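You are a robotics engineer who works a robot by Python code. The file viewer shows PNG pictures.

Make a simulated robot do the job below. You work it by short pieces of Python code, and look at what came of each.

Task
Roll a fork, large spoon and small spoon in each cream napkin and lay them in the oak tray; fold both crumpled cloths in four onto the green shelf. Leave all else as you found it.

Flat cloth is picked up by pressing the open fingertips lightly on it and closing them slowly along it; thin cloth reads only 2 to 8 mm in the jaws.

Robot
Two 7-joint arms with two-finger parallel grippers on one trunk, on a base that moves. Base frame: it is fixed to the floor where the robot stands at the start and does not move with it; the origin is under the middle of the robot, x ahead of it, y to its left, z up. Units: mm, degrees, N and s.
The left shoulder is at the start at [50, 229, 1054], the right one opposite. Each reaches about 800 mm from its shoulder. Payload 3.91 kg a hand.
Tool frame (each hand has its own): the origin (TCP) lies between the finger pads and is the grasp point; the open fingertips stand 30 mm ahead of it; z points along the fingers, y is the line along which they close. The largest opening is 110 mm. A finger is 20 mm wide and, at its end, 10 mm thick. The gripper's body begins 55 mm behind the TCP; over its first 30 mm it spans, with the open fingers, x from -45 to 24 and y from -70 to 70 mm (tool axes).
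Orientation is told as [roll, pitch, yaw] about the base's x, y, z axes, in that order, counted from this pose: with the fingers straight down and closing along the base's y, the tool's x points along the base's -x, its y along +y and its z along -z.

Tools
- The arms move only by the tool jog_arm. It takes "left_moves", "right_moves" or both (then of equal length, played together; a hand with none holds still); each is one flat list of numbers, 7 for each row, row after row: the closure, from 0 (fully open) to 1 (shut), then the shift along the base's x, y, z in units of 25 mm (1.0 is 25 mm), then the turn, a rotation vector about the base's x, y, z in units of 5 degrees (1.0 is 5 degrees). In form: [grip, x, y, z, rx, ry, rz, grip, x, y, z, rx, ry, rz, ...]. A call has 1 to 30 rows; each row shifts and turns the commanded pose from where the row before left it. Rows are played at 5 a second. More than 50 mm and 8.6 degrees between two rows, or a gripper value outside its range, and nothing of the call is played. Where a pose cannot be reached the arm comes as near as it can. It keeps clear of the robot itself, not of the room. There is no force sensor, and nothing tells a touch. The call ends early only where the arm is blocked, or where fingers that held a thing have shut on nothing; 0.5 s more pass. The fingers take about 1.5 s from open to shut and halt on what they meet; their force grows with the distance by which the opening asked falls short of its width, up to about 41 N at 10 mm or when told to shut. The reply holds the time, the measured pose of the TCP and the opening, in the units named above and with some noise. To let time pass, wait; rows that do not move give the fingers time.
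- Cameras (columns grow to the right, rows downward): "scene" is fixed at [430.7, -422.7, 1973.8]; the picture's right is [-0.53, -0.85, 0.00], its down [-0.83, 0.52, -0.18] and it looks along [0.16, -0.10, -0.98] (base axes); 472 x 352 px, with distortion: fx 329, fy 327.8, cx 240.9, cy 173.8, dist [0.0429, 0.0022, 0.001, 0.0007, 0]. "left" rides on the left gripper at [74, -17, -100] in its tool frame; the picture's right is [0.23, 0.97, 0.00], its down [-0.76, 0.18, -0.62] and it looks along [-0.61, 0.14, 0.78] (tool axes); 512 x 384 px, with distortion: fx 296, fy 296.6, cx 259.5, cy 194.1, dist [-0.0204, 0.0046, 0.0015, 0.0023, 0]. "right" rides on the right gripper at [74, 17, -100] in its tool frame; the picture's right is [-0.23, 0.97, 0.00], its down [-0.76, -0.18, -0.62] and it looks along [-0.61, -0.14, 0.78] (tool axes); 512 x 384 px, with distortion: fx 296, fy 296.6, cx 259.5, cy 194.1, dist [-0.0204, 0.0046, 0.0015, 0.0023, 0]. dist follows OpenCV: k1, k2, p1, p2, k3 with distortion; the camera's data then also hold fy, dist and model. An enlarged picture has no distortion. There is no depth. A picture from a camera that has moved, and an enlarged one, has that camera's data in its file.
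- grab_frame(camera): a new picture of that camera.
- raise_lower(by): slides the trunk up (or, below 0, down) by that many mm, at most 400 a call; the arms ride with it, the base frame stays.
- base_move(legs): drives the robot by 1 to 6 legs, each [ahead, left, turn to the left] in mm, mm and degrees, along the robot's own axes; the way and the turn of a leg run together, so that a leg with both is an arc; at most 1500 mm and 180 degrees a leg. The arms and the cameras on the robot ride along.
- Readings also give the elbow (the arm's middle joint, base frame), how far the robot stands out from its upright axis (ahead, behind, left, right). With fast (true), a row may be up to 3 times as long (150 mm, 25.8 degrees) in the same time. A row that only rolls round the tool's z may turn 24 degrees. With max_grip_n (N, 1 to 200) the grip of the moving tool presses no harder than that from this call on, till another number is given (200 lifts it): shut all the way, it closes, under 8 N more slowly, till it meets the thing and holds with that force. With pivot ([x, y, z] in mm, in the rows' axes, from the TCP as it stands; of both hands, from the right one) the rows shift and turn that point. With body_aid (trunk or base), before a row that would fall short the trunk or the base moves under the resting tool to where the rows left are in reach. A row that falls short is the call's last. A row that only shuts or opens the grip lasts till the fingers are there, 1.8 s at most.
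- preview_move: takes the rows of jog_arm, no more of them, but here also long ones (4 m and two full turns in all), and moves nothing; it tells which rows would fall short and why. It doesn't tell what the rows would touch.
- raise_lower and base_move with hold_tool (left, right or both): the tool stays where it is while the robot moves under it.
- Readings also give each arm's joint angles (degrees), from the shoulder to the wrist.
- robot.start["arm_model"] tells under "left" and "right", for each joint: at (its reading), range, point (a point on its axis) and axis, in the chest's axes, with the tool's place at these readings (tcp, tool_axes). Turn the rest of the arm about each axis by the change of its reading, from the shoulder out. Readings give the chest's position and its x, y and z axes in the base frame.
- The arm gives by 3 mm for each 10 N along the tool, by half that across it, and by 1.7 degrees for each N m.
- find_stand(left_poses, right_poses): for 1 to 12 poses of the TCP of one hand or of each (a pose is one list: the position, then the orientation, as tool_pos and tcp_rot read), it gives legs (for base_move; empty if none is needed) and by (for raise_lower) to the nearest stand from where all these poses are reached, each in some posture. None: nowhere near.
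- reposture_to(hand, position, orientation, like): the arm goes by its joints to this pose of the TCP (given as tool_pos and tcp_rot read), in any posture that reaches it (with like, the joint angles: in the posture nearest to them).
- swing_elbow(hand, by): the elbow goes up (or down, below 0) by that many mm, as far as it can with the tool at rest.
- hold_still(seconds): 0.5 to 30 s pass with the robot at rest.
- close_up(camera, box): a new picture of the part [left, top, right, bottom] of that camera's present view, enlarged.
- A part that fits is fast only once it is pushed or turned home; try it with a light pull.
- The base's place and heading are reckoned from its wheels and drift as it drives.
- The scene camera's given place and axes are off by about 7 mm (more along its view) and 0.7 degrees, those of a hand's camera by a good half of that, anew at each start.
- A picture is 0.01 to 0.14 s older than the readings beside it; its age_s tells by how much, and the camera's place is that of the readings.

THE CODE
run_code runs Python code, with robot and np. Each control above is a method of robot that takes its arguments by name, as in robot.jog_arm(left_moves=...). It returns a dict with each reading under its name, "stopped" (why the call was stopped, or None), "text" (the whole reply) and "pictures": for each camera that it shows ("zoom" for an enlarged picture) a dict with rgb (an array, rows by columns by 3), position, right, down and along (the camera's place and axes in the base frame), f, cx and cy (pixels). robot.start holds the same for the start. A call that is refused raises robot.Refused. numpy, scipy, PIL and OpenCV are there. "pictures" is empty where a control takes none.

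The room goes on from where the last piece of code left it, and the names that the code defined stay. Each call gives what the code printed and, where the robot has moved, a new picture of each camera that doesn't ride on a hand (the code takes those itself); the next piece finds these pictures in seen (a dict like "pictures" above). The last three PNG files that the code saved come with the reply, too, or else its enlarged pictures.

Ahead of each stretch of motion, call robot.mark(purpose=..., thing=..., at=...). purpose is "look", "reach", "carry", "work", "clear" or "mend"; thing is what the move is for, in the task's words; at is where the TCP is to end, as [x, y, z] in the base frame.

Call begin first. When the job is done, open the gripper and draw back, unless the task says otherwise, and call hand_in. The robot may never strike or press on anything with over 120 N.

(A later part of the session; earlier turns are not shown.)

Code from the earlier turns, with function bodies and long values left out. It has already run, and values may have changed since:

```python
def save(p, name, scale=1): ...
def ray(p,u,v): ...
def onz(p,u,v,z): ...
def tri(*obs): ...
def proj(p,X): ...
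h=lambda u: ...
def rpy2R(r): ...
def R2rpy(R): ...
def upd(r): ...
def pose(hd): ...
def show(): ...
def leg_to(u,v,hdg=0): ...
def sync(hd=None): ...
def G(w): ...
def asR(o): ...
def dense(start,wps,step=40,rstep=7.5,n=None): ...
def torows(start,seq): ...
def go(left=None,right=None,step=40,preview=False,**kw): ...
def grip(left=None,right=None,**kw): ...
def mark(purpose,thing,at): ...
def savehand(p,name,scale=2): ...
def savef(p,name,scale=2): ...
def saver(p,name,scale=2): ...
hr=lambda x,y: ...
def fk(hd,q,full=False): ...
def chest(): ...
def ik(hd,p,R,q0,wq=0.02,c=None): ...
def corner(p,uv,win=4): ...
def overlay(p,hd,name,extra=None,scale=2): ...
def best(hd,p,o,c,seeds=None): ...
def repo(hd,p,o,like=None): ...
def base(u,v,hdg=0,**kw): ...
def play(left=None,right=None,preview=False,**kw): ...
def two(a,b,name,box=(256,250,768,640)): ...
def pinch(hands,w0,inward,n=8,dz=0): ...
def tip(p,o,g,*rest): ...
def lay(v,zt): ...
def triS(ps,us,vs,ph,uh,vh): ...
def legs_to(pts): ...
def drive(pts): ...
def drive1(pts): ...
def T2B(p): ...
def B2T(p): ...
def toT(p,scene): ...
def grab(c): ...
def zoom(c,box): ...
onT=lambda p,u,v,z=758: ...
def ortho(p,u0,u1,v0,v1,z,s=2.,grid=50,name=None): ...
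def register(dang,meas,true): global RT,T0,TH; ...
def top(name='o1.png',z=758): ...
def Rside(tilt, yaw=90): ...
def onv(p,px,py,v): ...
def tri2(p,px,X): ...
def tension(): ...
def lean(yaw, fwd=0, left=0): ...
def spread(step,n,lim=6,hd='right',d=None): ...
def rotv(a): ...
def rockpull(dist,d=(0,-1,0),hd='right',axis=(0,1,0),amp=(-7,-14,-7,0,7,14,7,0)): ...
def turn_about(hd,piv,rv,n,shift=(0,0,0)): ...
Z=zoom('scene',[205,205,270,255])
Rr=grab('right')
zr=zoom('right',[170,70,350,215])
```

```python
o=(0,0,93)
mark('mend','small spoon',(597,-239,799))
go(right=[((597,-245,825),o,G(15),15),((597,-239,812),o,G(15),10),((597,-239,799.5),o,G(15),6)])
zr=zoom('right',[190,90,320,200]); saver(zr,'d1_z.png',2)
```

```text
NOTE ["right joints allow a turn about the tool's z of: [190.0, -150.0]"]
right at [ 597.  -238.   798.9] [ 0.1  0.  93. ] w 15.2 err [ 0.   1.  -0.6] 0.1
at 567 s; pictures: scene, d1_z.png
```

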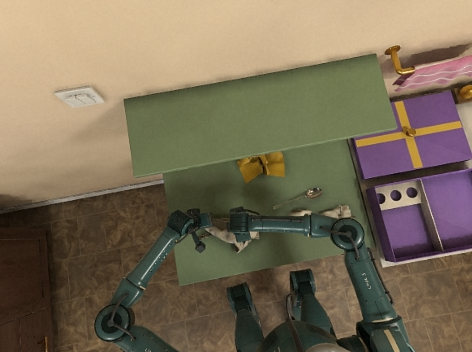

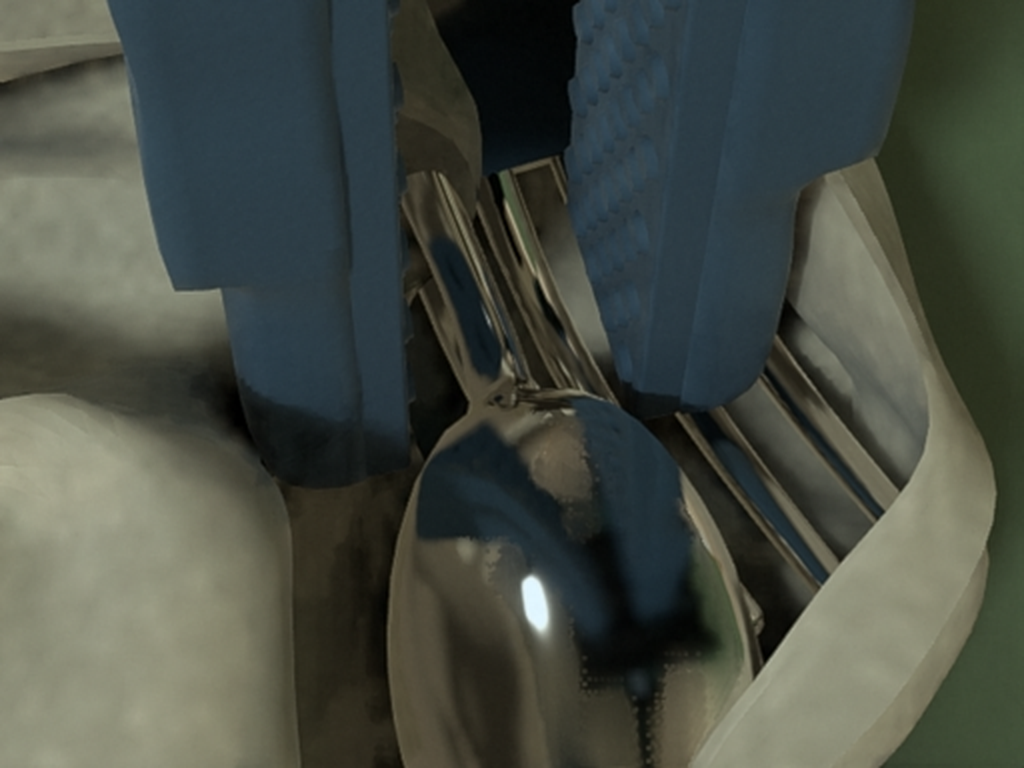

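```python
grip(right=1.0,max_grip_n=40)
zr=zoom('right',[190,90,320,200]); saver(zr,'d2_z.png',2)
go(right=[((599,-245,815),o,1.0,10),((605,-255,850),o,1.0,12)]); print(tension())
Rr=grab('right');saver(Rr,'d2_R.png')
Z=zoom('scene',[190,195,280,265]);save(Z,'d2_Z.png',2)
```

```text
NOTE ["right joints allow a turn about the tool's z of: [190.0, -150.0]"]
right at [ 597.6 -238.   798.6] [ 0.1  0.  93.1] w 5.0 err [ 0.6  1.  -0.9] 0.1
NOTE ["right joints allow a turn about the tool's z of: [190.0, -150.0]"]
right at [ 605.4 -253.1  848.3] [ 0.1 -0.3 93.2] w 3.3 err [ 0.4  1.9 -1.7] 0.4
4.53357544195341
at 571 s; pictures: scene, d2_z.png, d2_R.png, d2_Z.png
```

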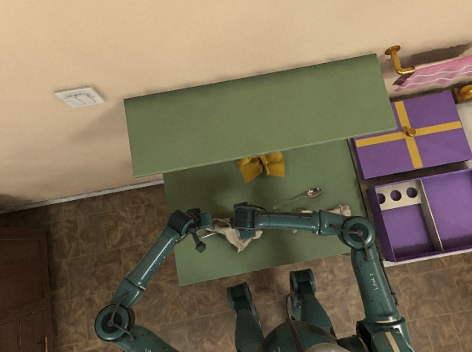

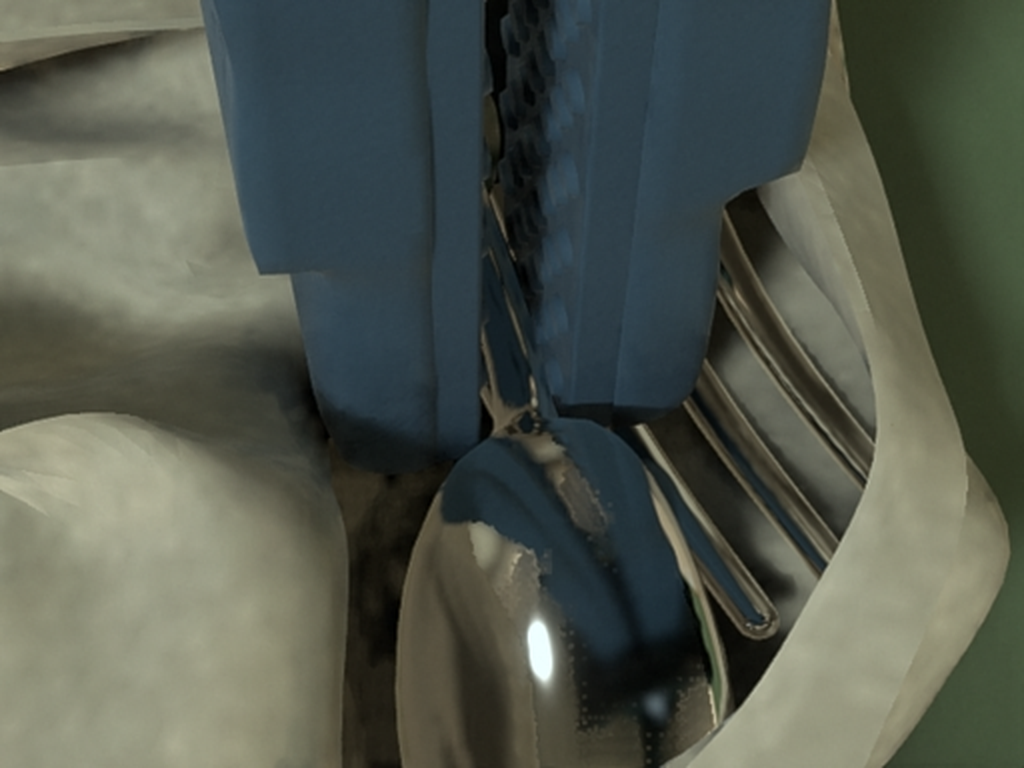

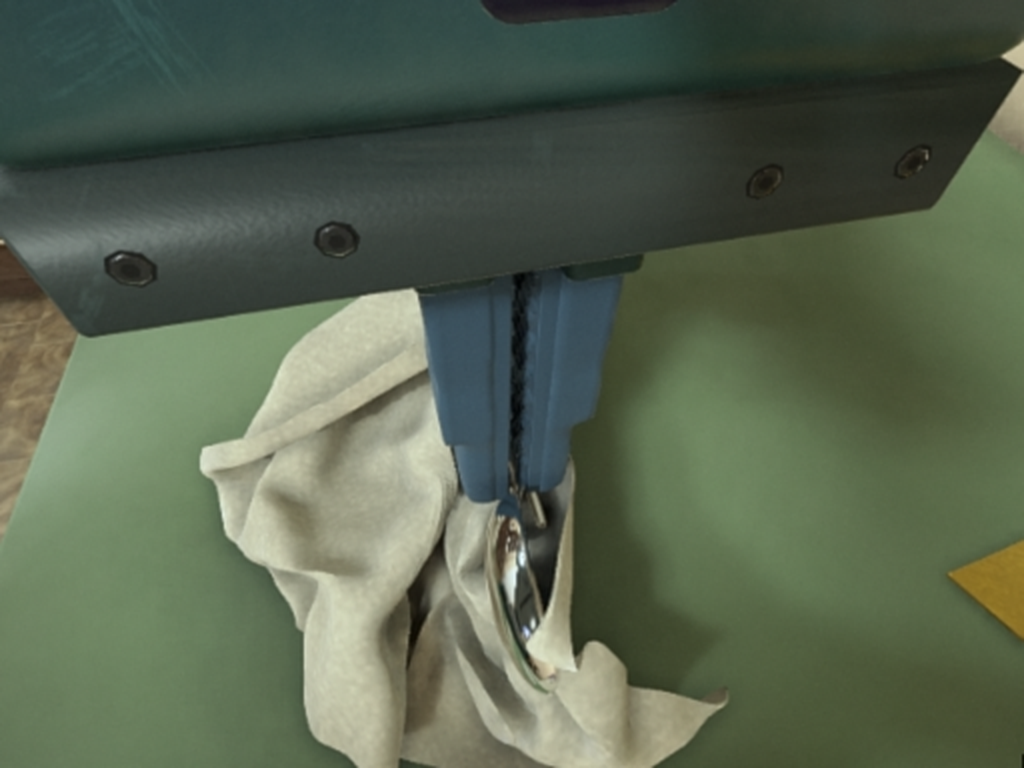

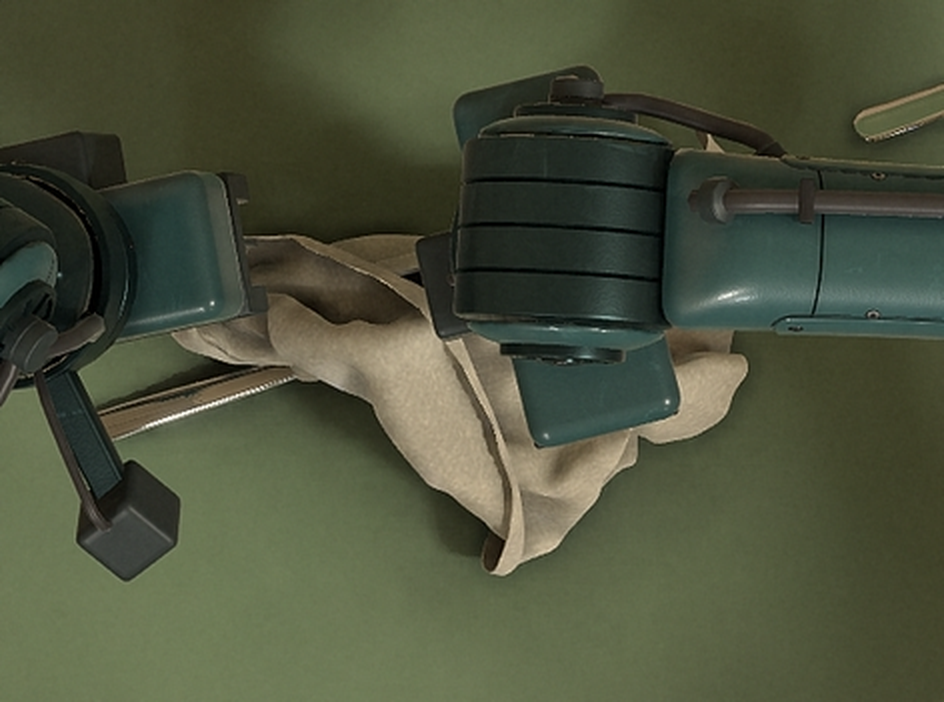

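```python
spread(9,8,11,d=(0.1,-0.5,0.85))
Rr=grab('right');saver(Rr,'d3_R.png');L=grab('left');saver(L,'d3_L.png')
Z=zoom('scene',[190,195,280,265]);save(Z,'d3_Z.png',2)
```

```text
sep 154.0 tension mm 1.3 w 2.3 3.3
sep 160.0 tension mm 1.7 w 2.3 3.0
sep 169.0 tension mm 0.1 w 2.3 3.0
sep 176.0 tension mm 0.6 w 2.3 3.0
sep 183.0 tension mm 0.8 w 2.3 3.0
sep 191.0 tension mm 0.5 w 2.3 3.0
sep 198.0 tension mm 0.7 w 2.3 3.0
sep 207.0 tension mm -0.1 w 2.3 2.3
at 579 s; pictures: scene, d3_R.png, d3_L.png, d3_Z.png
```

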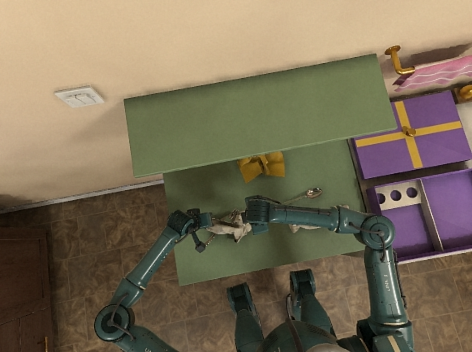

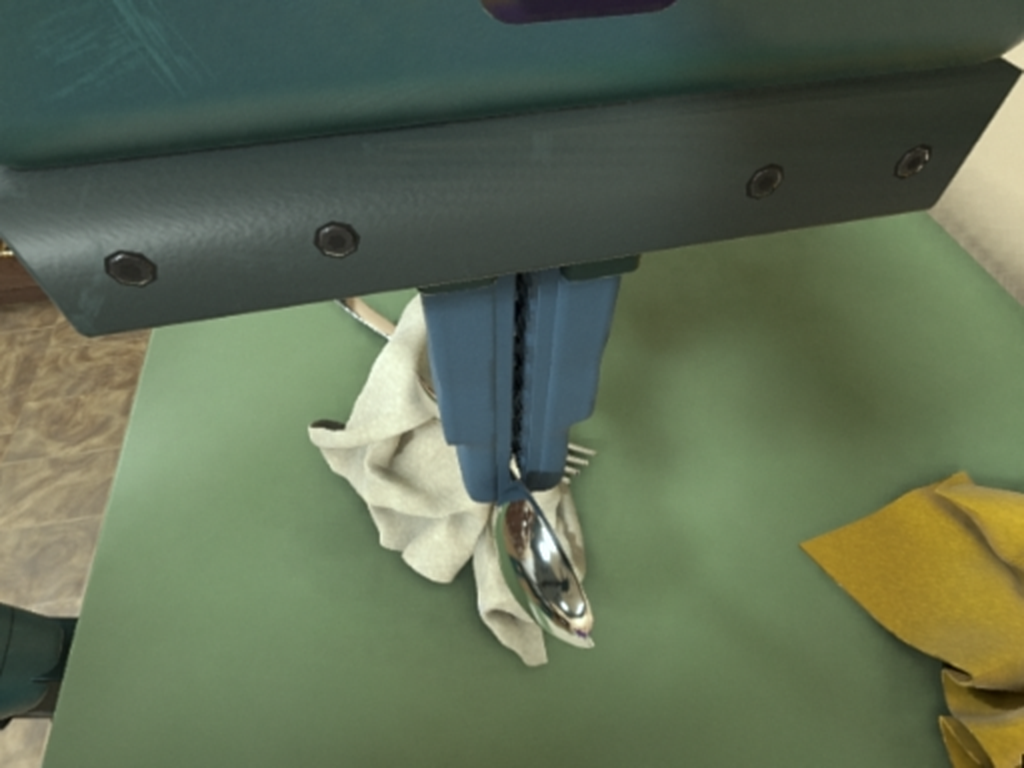

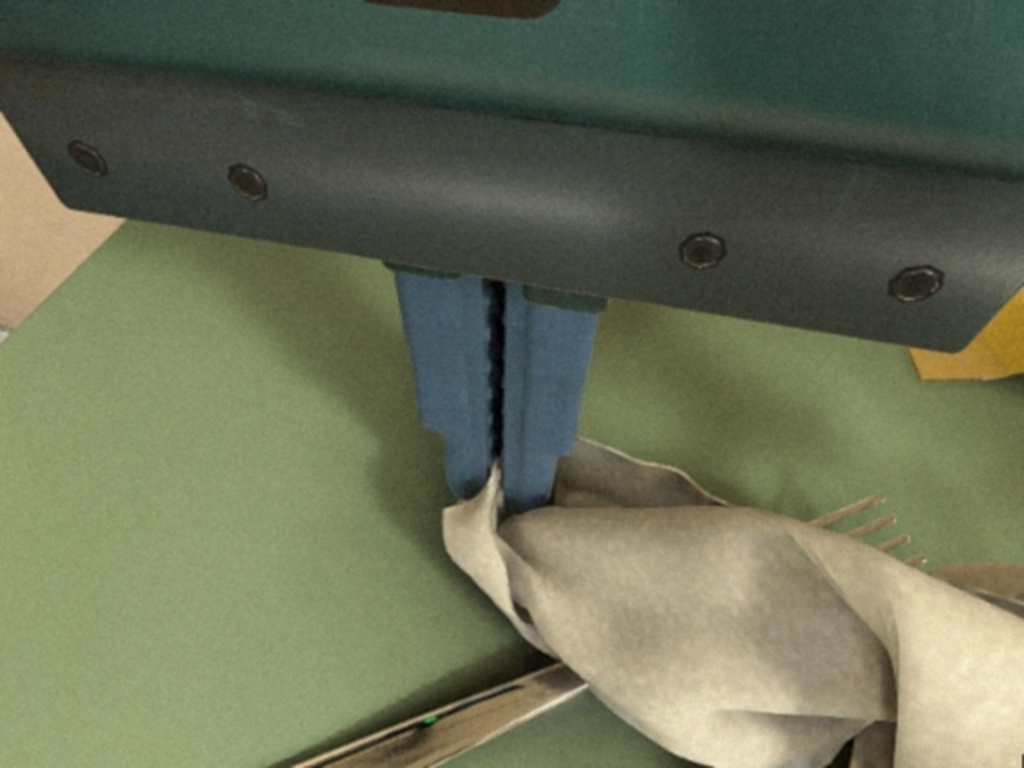

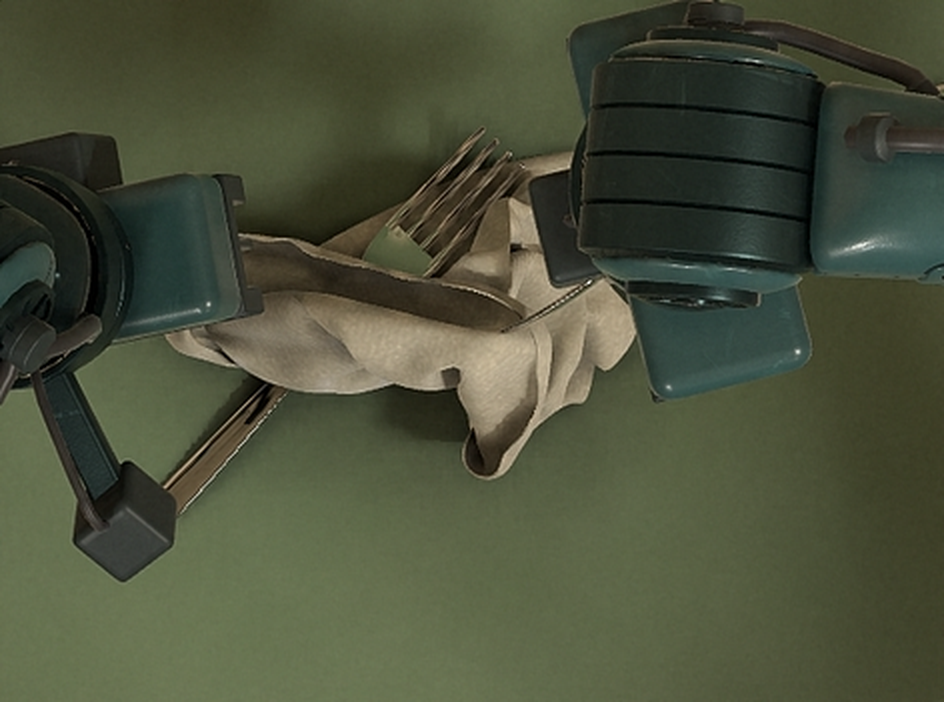

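```python
spread(20,4,8,d=(0.25,-1,0.1))
Rr=grab('right');saver(Rr,'d4_R.png')
Z=zoom('scene',[190,190,300,265]);save(Z,'d4_Z.png',2)
```

```text
sep 223.0 tension mm 0.8 w 2.3 2.3
sep 241.0 tension mm 1.0 w 2.3 2.3
sep 259.0 tension mm 0.7 w 2.3 2.3
sep 277.0 tension mm 0.6 w 2.3 2.3
at 584 s; pictures: scene, d4_R.png, d4_Z.png
```

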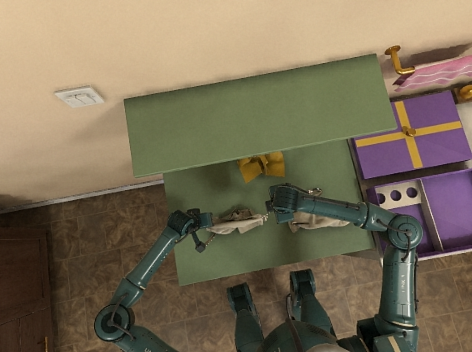

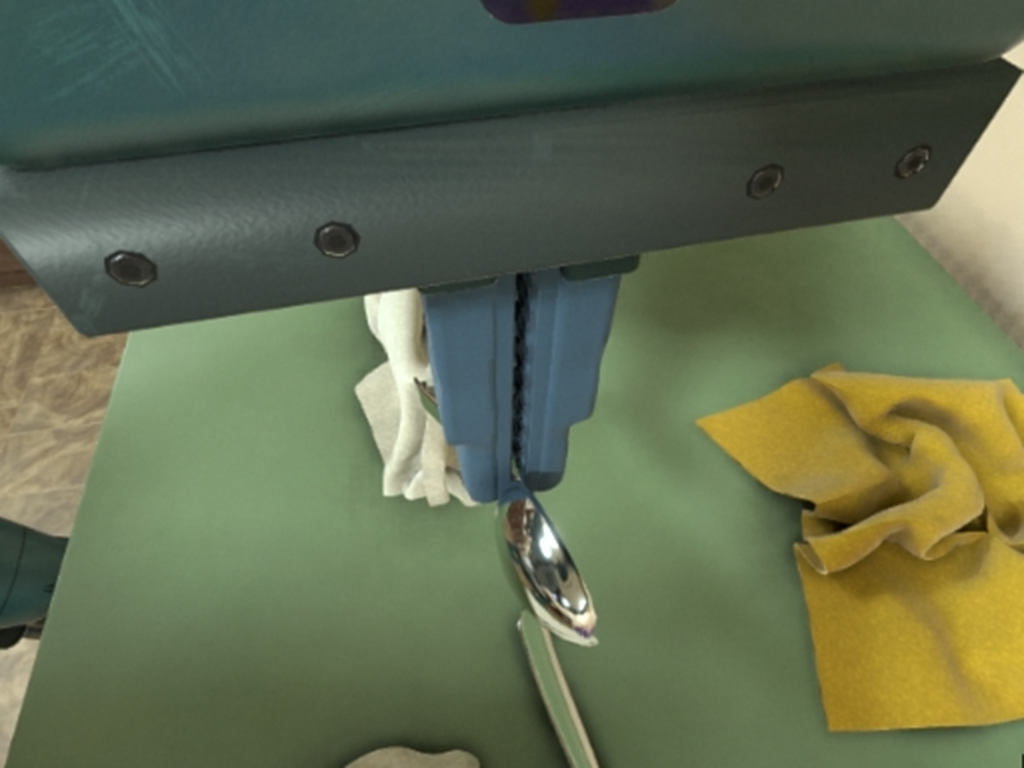

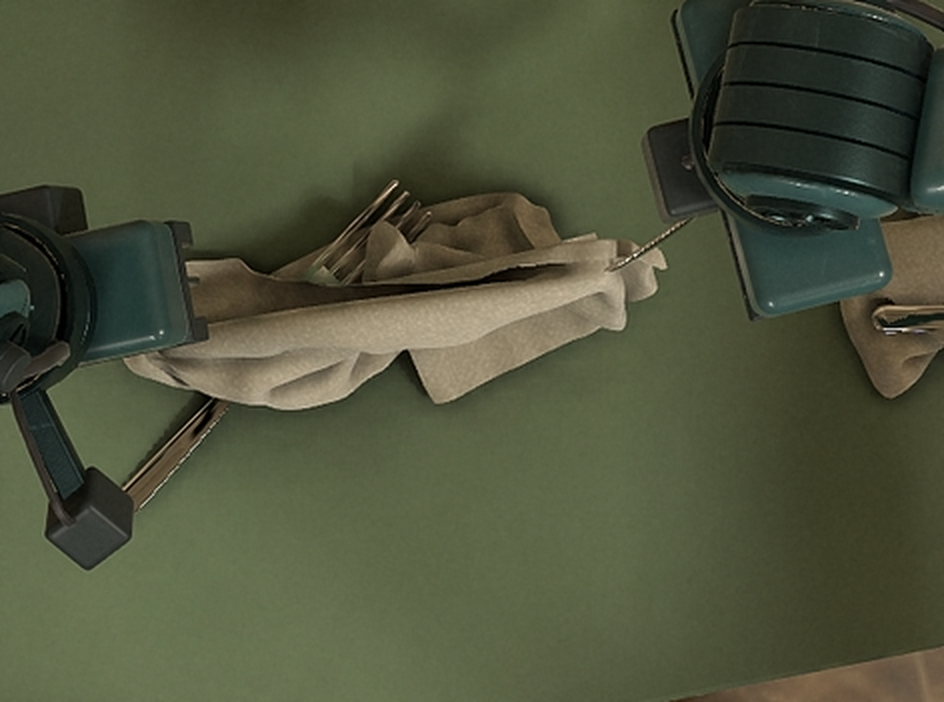

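```python
spread(12,5,9,d=(0.25,-1,0.2))
Rr=grab('right');saver(Rr,'d5_R.png')
Z=zoom('scene',[190,190,300,265]);save(Z,'d5_Z.png',2)
```

```text
sep 289.0 tension mm 0.2 w 2.3 2.3
sep 300.0 tension mm 0.9 w 2.3 2.3
sep 311.0 tension mm 1.8 w 2.3 2.3
sep 321.0 tension mm 3.2 w 2.3 2.3
sep 333.0 tension mm 2.8 w 2.3 2.3
at 589 s; pictures: scene, d5_R.png, d5_Z.png
```

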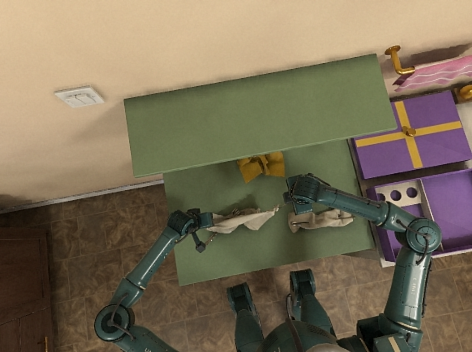

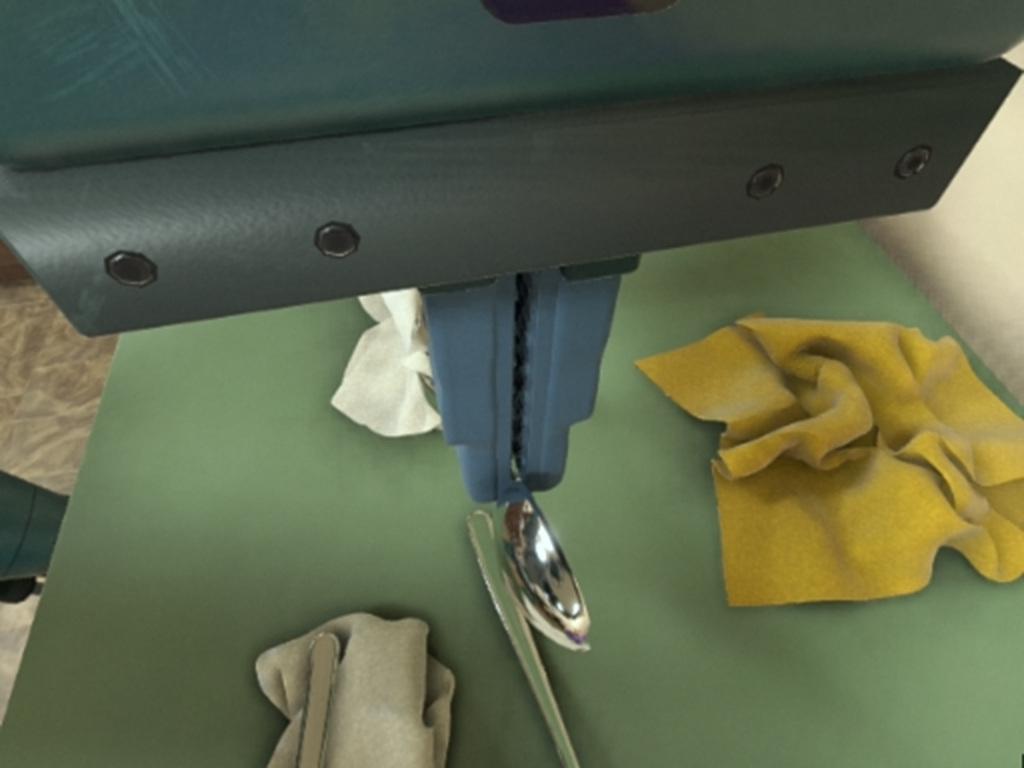

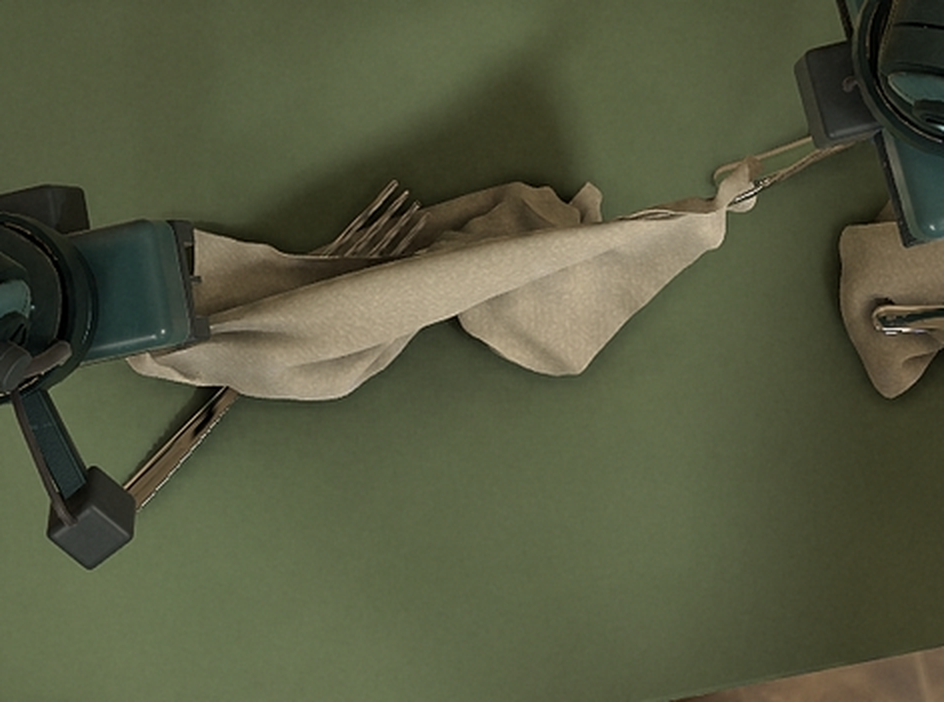

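```python
spread(10,4,8,d=(0.35,-1,0.0))
Rr=grab('right');saver(Rr,'d6_R.png')
Z=zoom('scene',[190,185,320,265]);save(Z,'d6_Z.png',2)
```

```text
sep 345.0 tension mm -1.0 w 2.3 2.3
sep 353.0 tension mm 0.6 w 2.3 2.3
sep 362.0 tension mm 0.4 w 2.3 2.3
sep 371.0 tension mm 0.7 w 2.3 2.3
at 595 s; pictures: scene, d6_R.png, d6_Z.png
```

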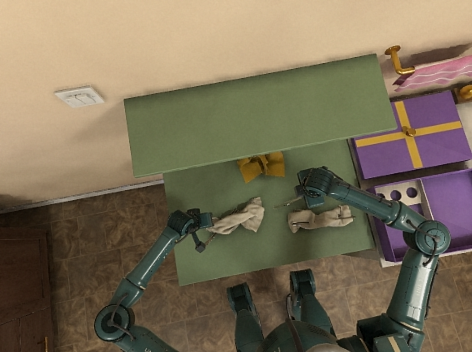

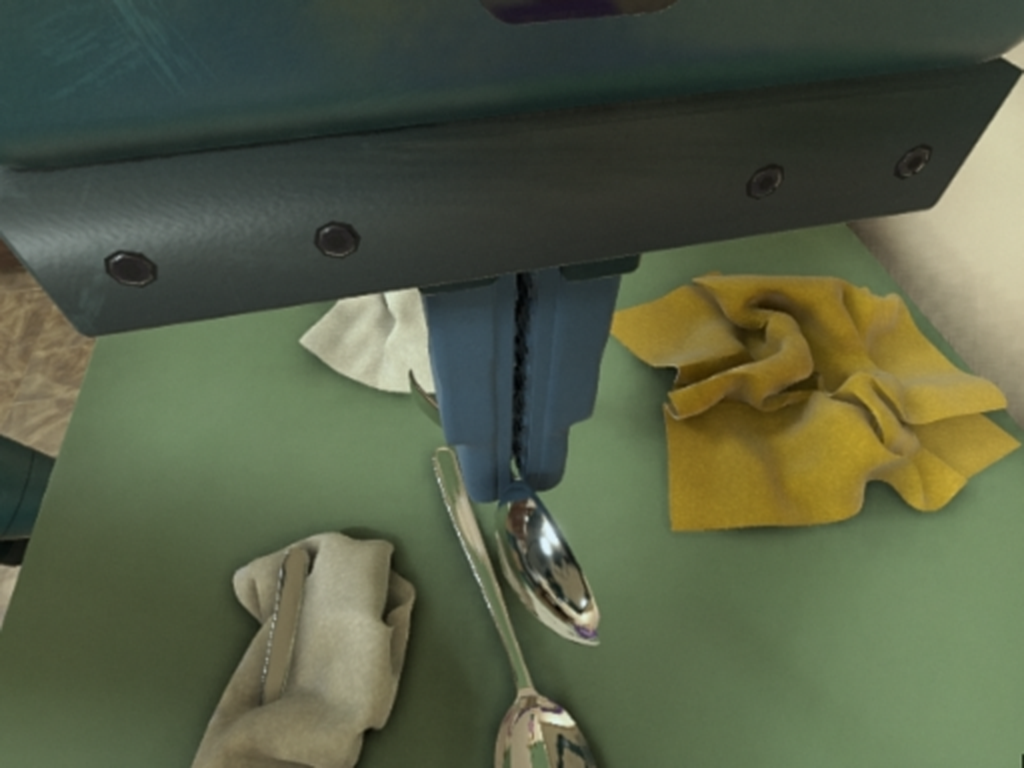

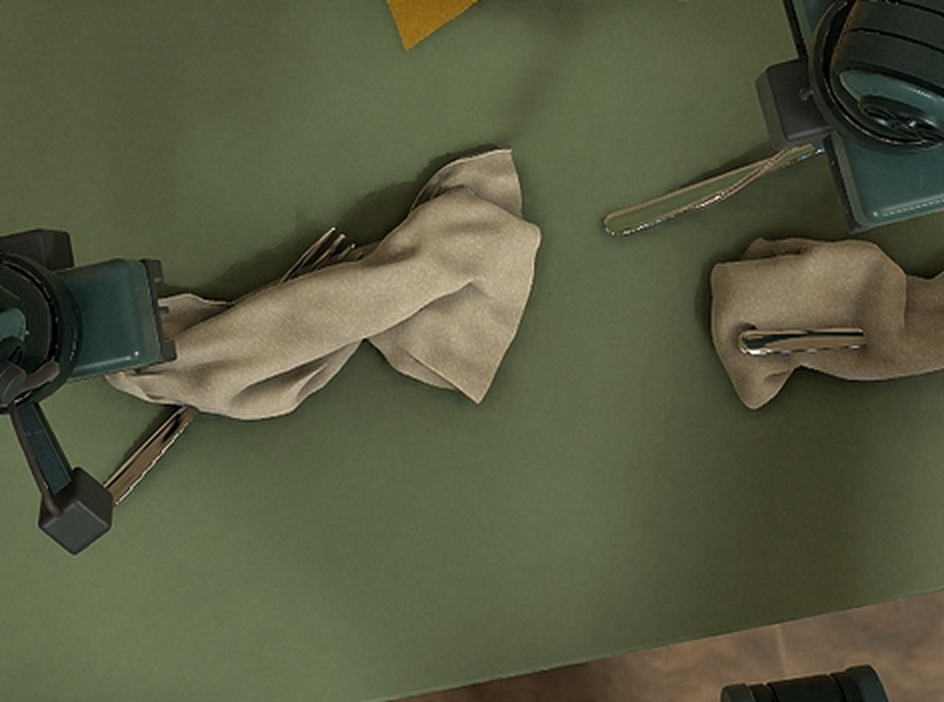

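```python
mark('mend','small spoon',(712,-505,802))
go(right=[tip((705,-495,830),lean(85,5),1.0,25),tip((712,-505,790),lean(82,10),1.0,15),tip((712,-505,773),lean(82,10),1.0,8)],
   left=[((600,-110,860),(0,0,0),1.0,20),((560,-90,940),(0,0,0),1.0,20)])
go(right=[tip((712,-505,773),lean(82,10),G(25),1),tip((708,-495,820),lean(85,8),G(30),20),tip((670,-330,840),lean(110,0,5),G(30),40)])
Rr=grab('right');saver(Rr,'d7_R.png');L=grab('left');saver(L,'d7_L.png')
Z=top('d7_top.png')
```

```text
NOTE ["left joints allow a turn about the tool's z of: [40.0, -310.0]", "right joints allow a turn about the tool's z of: [200.0, -140.0]", 'stopped in row 9 (right hand): the held thing left the tool; the commanded pose is now the measured one']
STOPPED stopped in row 9 (right hand): the held thing left the tool; the commanded pose is now the measured one []
left [559.8 -89.7 939.6] [-0.3  0.1  0.1] w 2.3 q [111.4, 53.0, -102.4, 110.6, -76.1, 89.9, -125.7] elb [ 368.7  143.  1124. ]
right [ 707.9 -504.7  806.3] [-10.4  -1.6  82.3] w 0.0 q [88.7, 37.3, -99.2, 85.3, 81.5, -73.3, -30.0] elb [ 469.  -719.5 1045.1]
base [ 147.3 -328.4] 2.3 chest z 1054.5 t 597.9 stopped stopped in row 9 (right hand): the held thing left the tool; the commanded pose is now the measured one out [600.0, 300.0, 530.0, 470.0]
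Traceback (most recent call last):
  File "code160", line 2, in <module>
    go(right=[tip((705,-495,830),lean(85,5),1.0,25),tip((712,-505,790),lean(82,10),1.0,15),tip((712,-505,773),lean(82,10),1.0,8)],
    ~~^^^^^^^^^^^^^^^^^^^^^^^^^^^^^^^^^^^^^^^^^^^^^^^^^^^^^^^^^^^^^^^^^^^^^^^^^^^^^^^^^^^^^^^^^^^^^^^^^^^^^^^^^^^^^^^^^^^^^^^^^^^^
  File "code7", line 58, in go
    return play(preview=preview,**s,**kw)
  File "code36", line 21, in play
    show(); raise RuntimeError('stopped')
            ^^^^^^^^^^^^^^^^^^^^^^^^^^^^^
RuntimeError: stopped
at 598 s; pictures: scene
```

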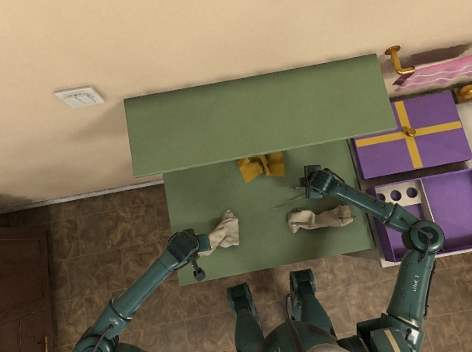

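```python
mark('mend','fork',(640,-300,870))
go(right=[tip((706,-495,820),lean(85,8),G(20),20),tip((640,-300,840),lean(110,0,5),G(30),40)])
Rr=grab('right');saver(Rr,'d7_R.png');L=grab('left');saver(L,'d7_L.png')
Z=top('d7_top.png')
```

```text
NOTE ["right joints allow a turn about the tool's z of: [210.0, -130.0]"]
right at [ 639.8 -302.7  869.3] [ -1.5  -4.5 110.2] w 28.4 err [-0.2 -0.1 -0.6] 0.3
at 601 s; pictures: scene, d7_R.png, d7_L.png, d7_top.png
```

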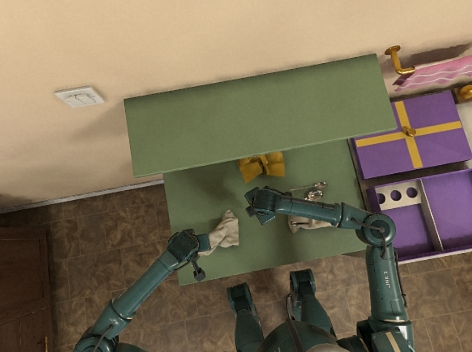

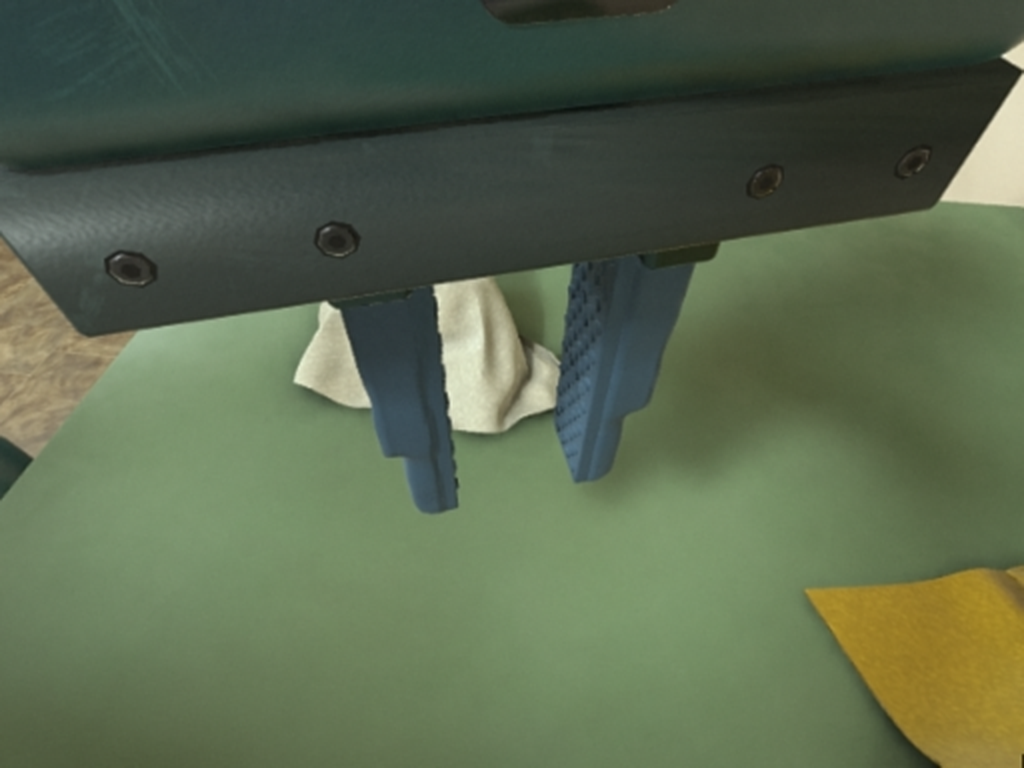

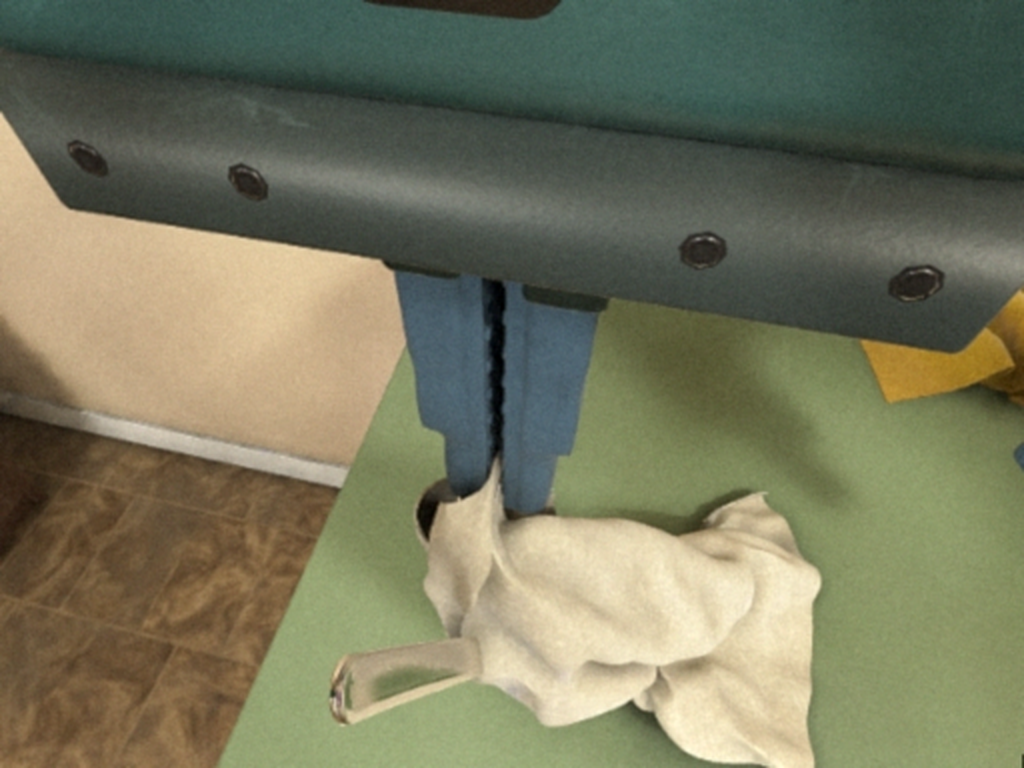

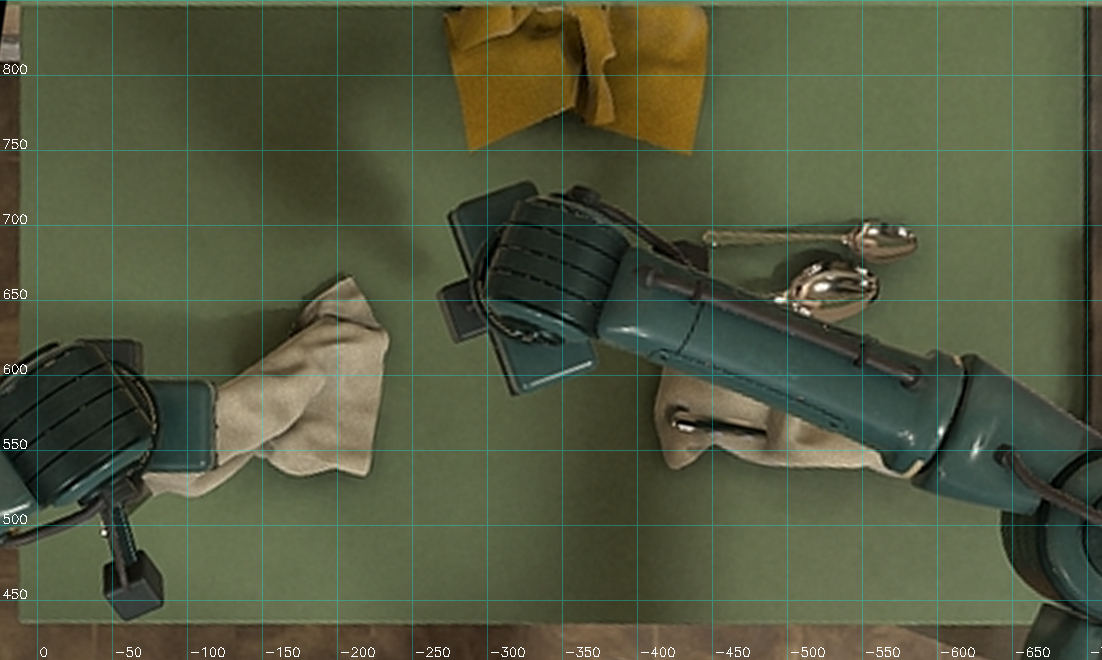

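```python
mark('mend','fork',(630,-370,900))
go(left=[((590,-130,1000),(0,0,0),1.0,25),((610,-170,1070),(0,0,0),1.0,25)],right=[((640,-370,905),lean(100,0,45),G(40),25)])
Rr=grab('right');saver(Rr,'d8_R.png');L=grab('left');saver(L,'d8_L.png')
Z=zoom('scene',[170,185,290,275]);save(Z,'d8_Z.png',2)
```

```text
NOTE ["left joints allow a turn about the tool's z of: [50.0, -320.0]", "right joints allow a turn about the tool's z of: [250.0, -120.0]"]
left at [ 610.  -170.2 1069.9] [-0.2  0.   0.2] w 2.3 err [ 0.  -0.2 -0.1] 0.3
right at [ 640.2 -370.6  904.2] [ -9.5 -44.2 103.6] w 40.3 err [ 0.2 -0.6 -0.8] 0.3
at 604 s; pictures: scene, d8_R.png, d8_L.png, d8_Z.png
```

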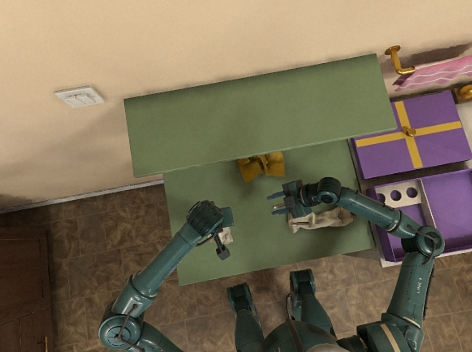

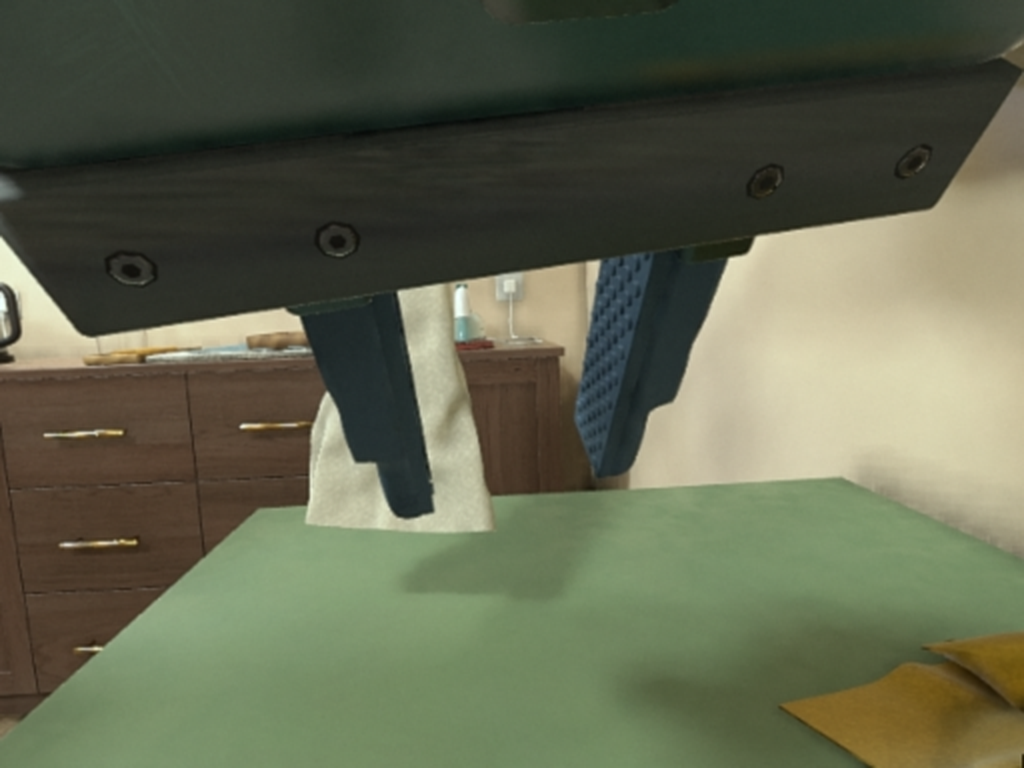

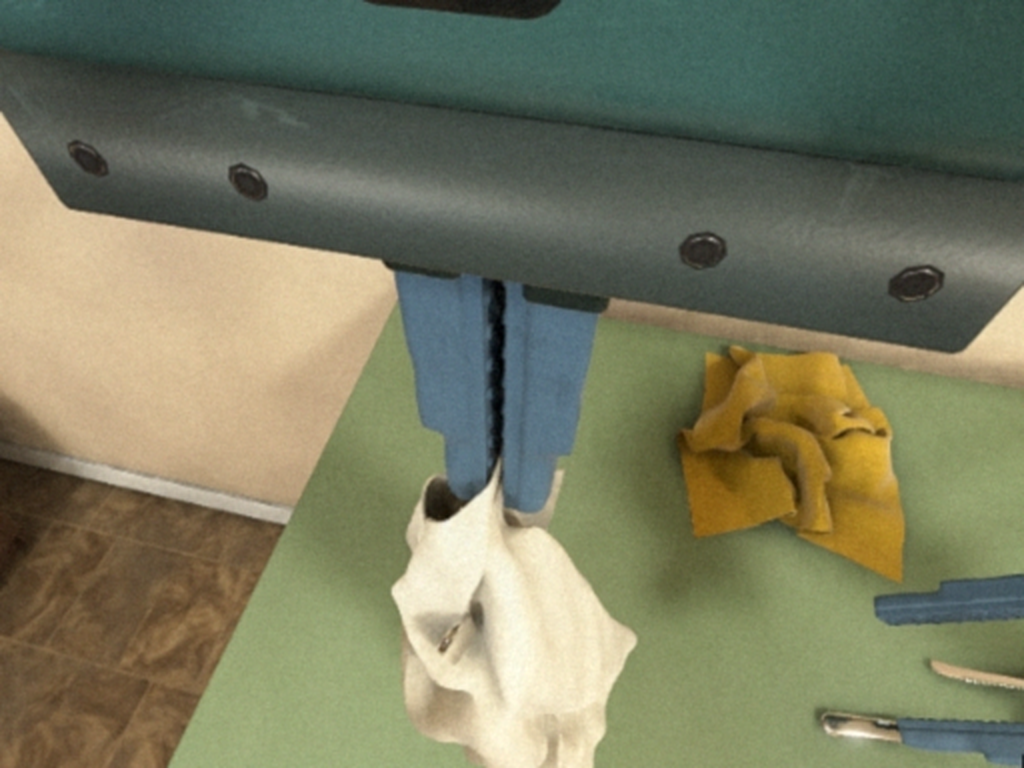

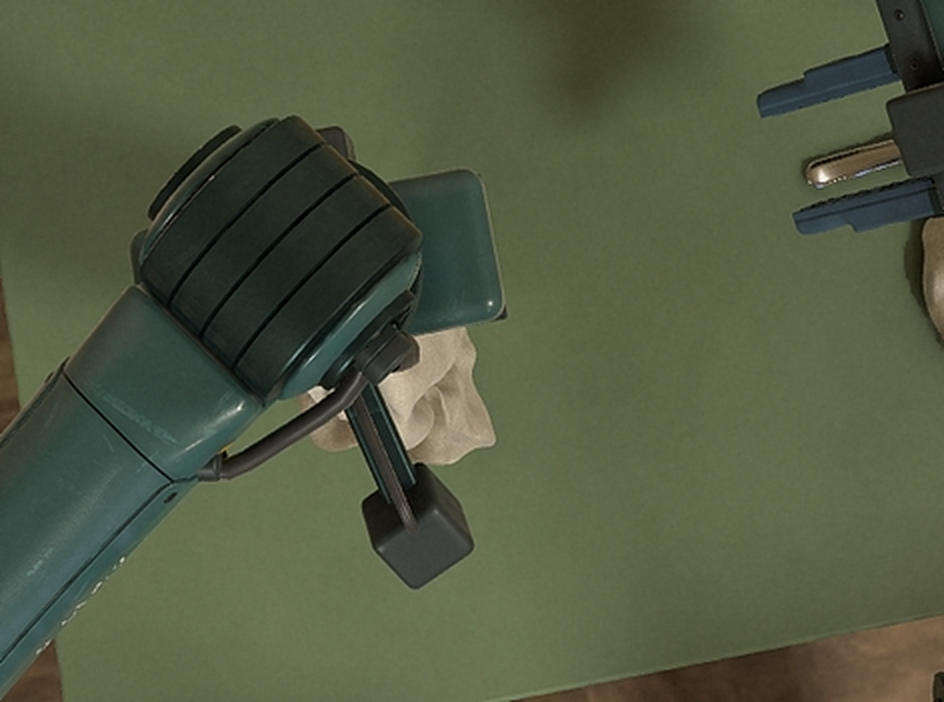

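```python
mark('mend','fork',(600,-240,1060))
go(left=[((590,-240,1062),(0,0,135),1.0,25)],right=[((630,-400,905),lean(95,0,45),G(40),25)])
Rr=grab('right');saver(Rr,'d9_R.png');L=grab('left');saver(L,'d9_L.png')
```

```text
NOTE ["left joints allow a turn about the tool's z of: [190.0, -180.0]", "right joints allow a turn about the tool's z of: [250.0, -120.0]"]
left at [ 590.7 -240.  1063.1] [ -0.1   0.  135.2] w 2.3 err [0.7 0.  1.1] 0.2
right at [ 630.4 -401.   904.3] [ -4.9 -44.6  97.1] w 40.3 err [ 0.4 -1.  -0.7] 0.2
at 609 s; pictures: scene, d9_R.png, d9_L.png
```

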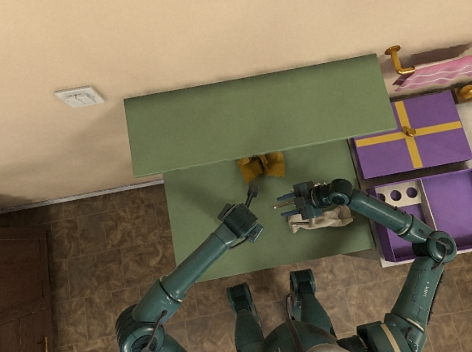

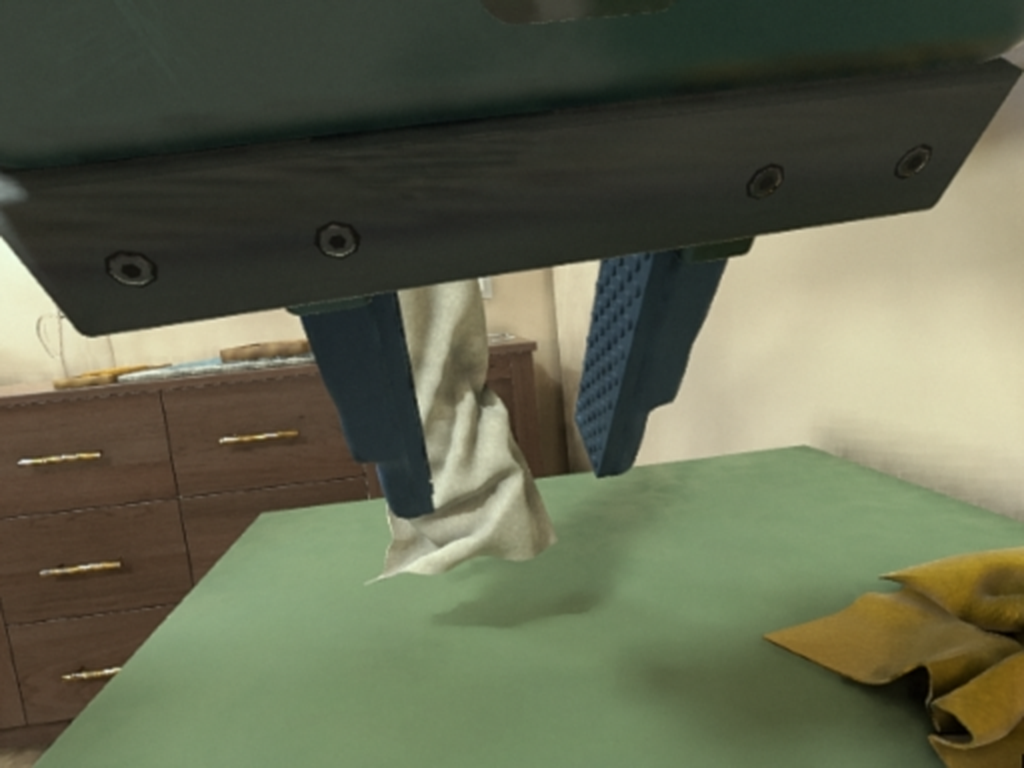

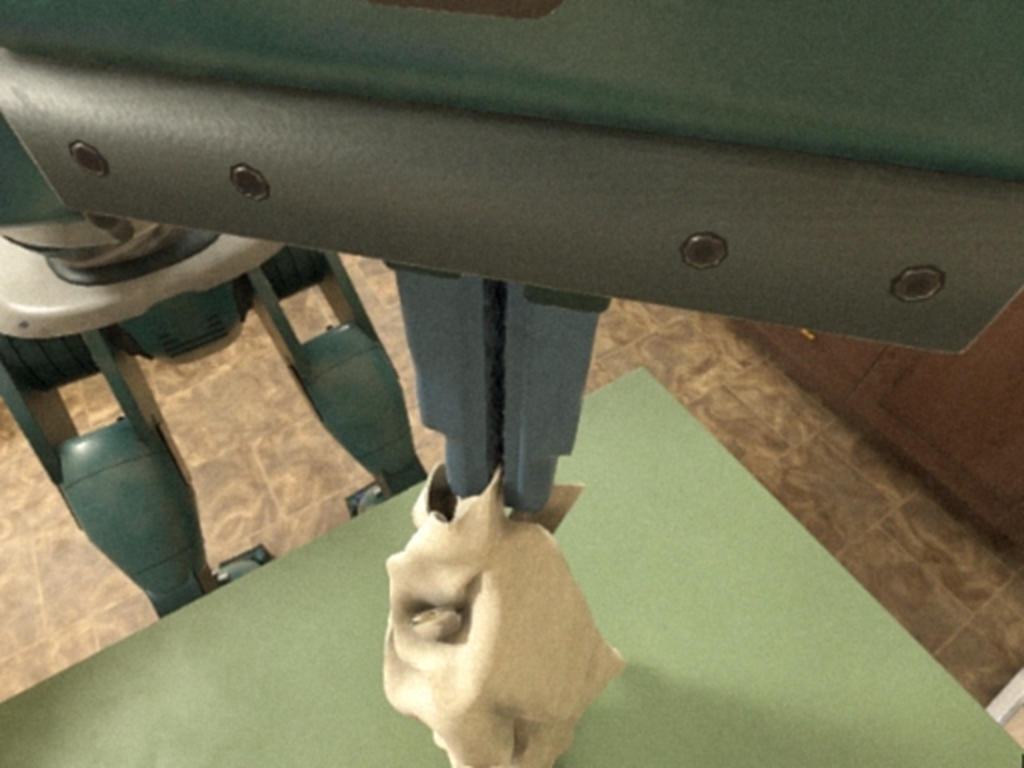

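```python
go(left=[((590,-240,1062),(0,0,200),1.0,25),((595,-240,1062),(0,0,265),1.0,25)])
Rr=grab('right');saver(Rr,'e1_R.png');L=grab('left');saver(L,'e1_L.png')
```

```text
NOTE ["left joints allow a turn about the tool's z of: [320.0, -50.0]"]
left at [ 595.7 -239.6 1061.9] [  0.    0.1 -94.8] w 2.3 err [ 0.7  0.4 -0.1] 0.2
at 615 s; pictures: scene, e1_R.png, e1_L.png
```

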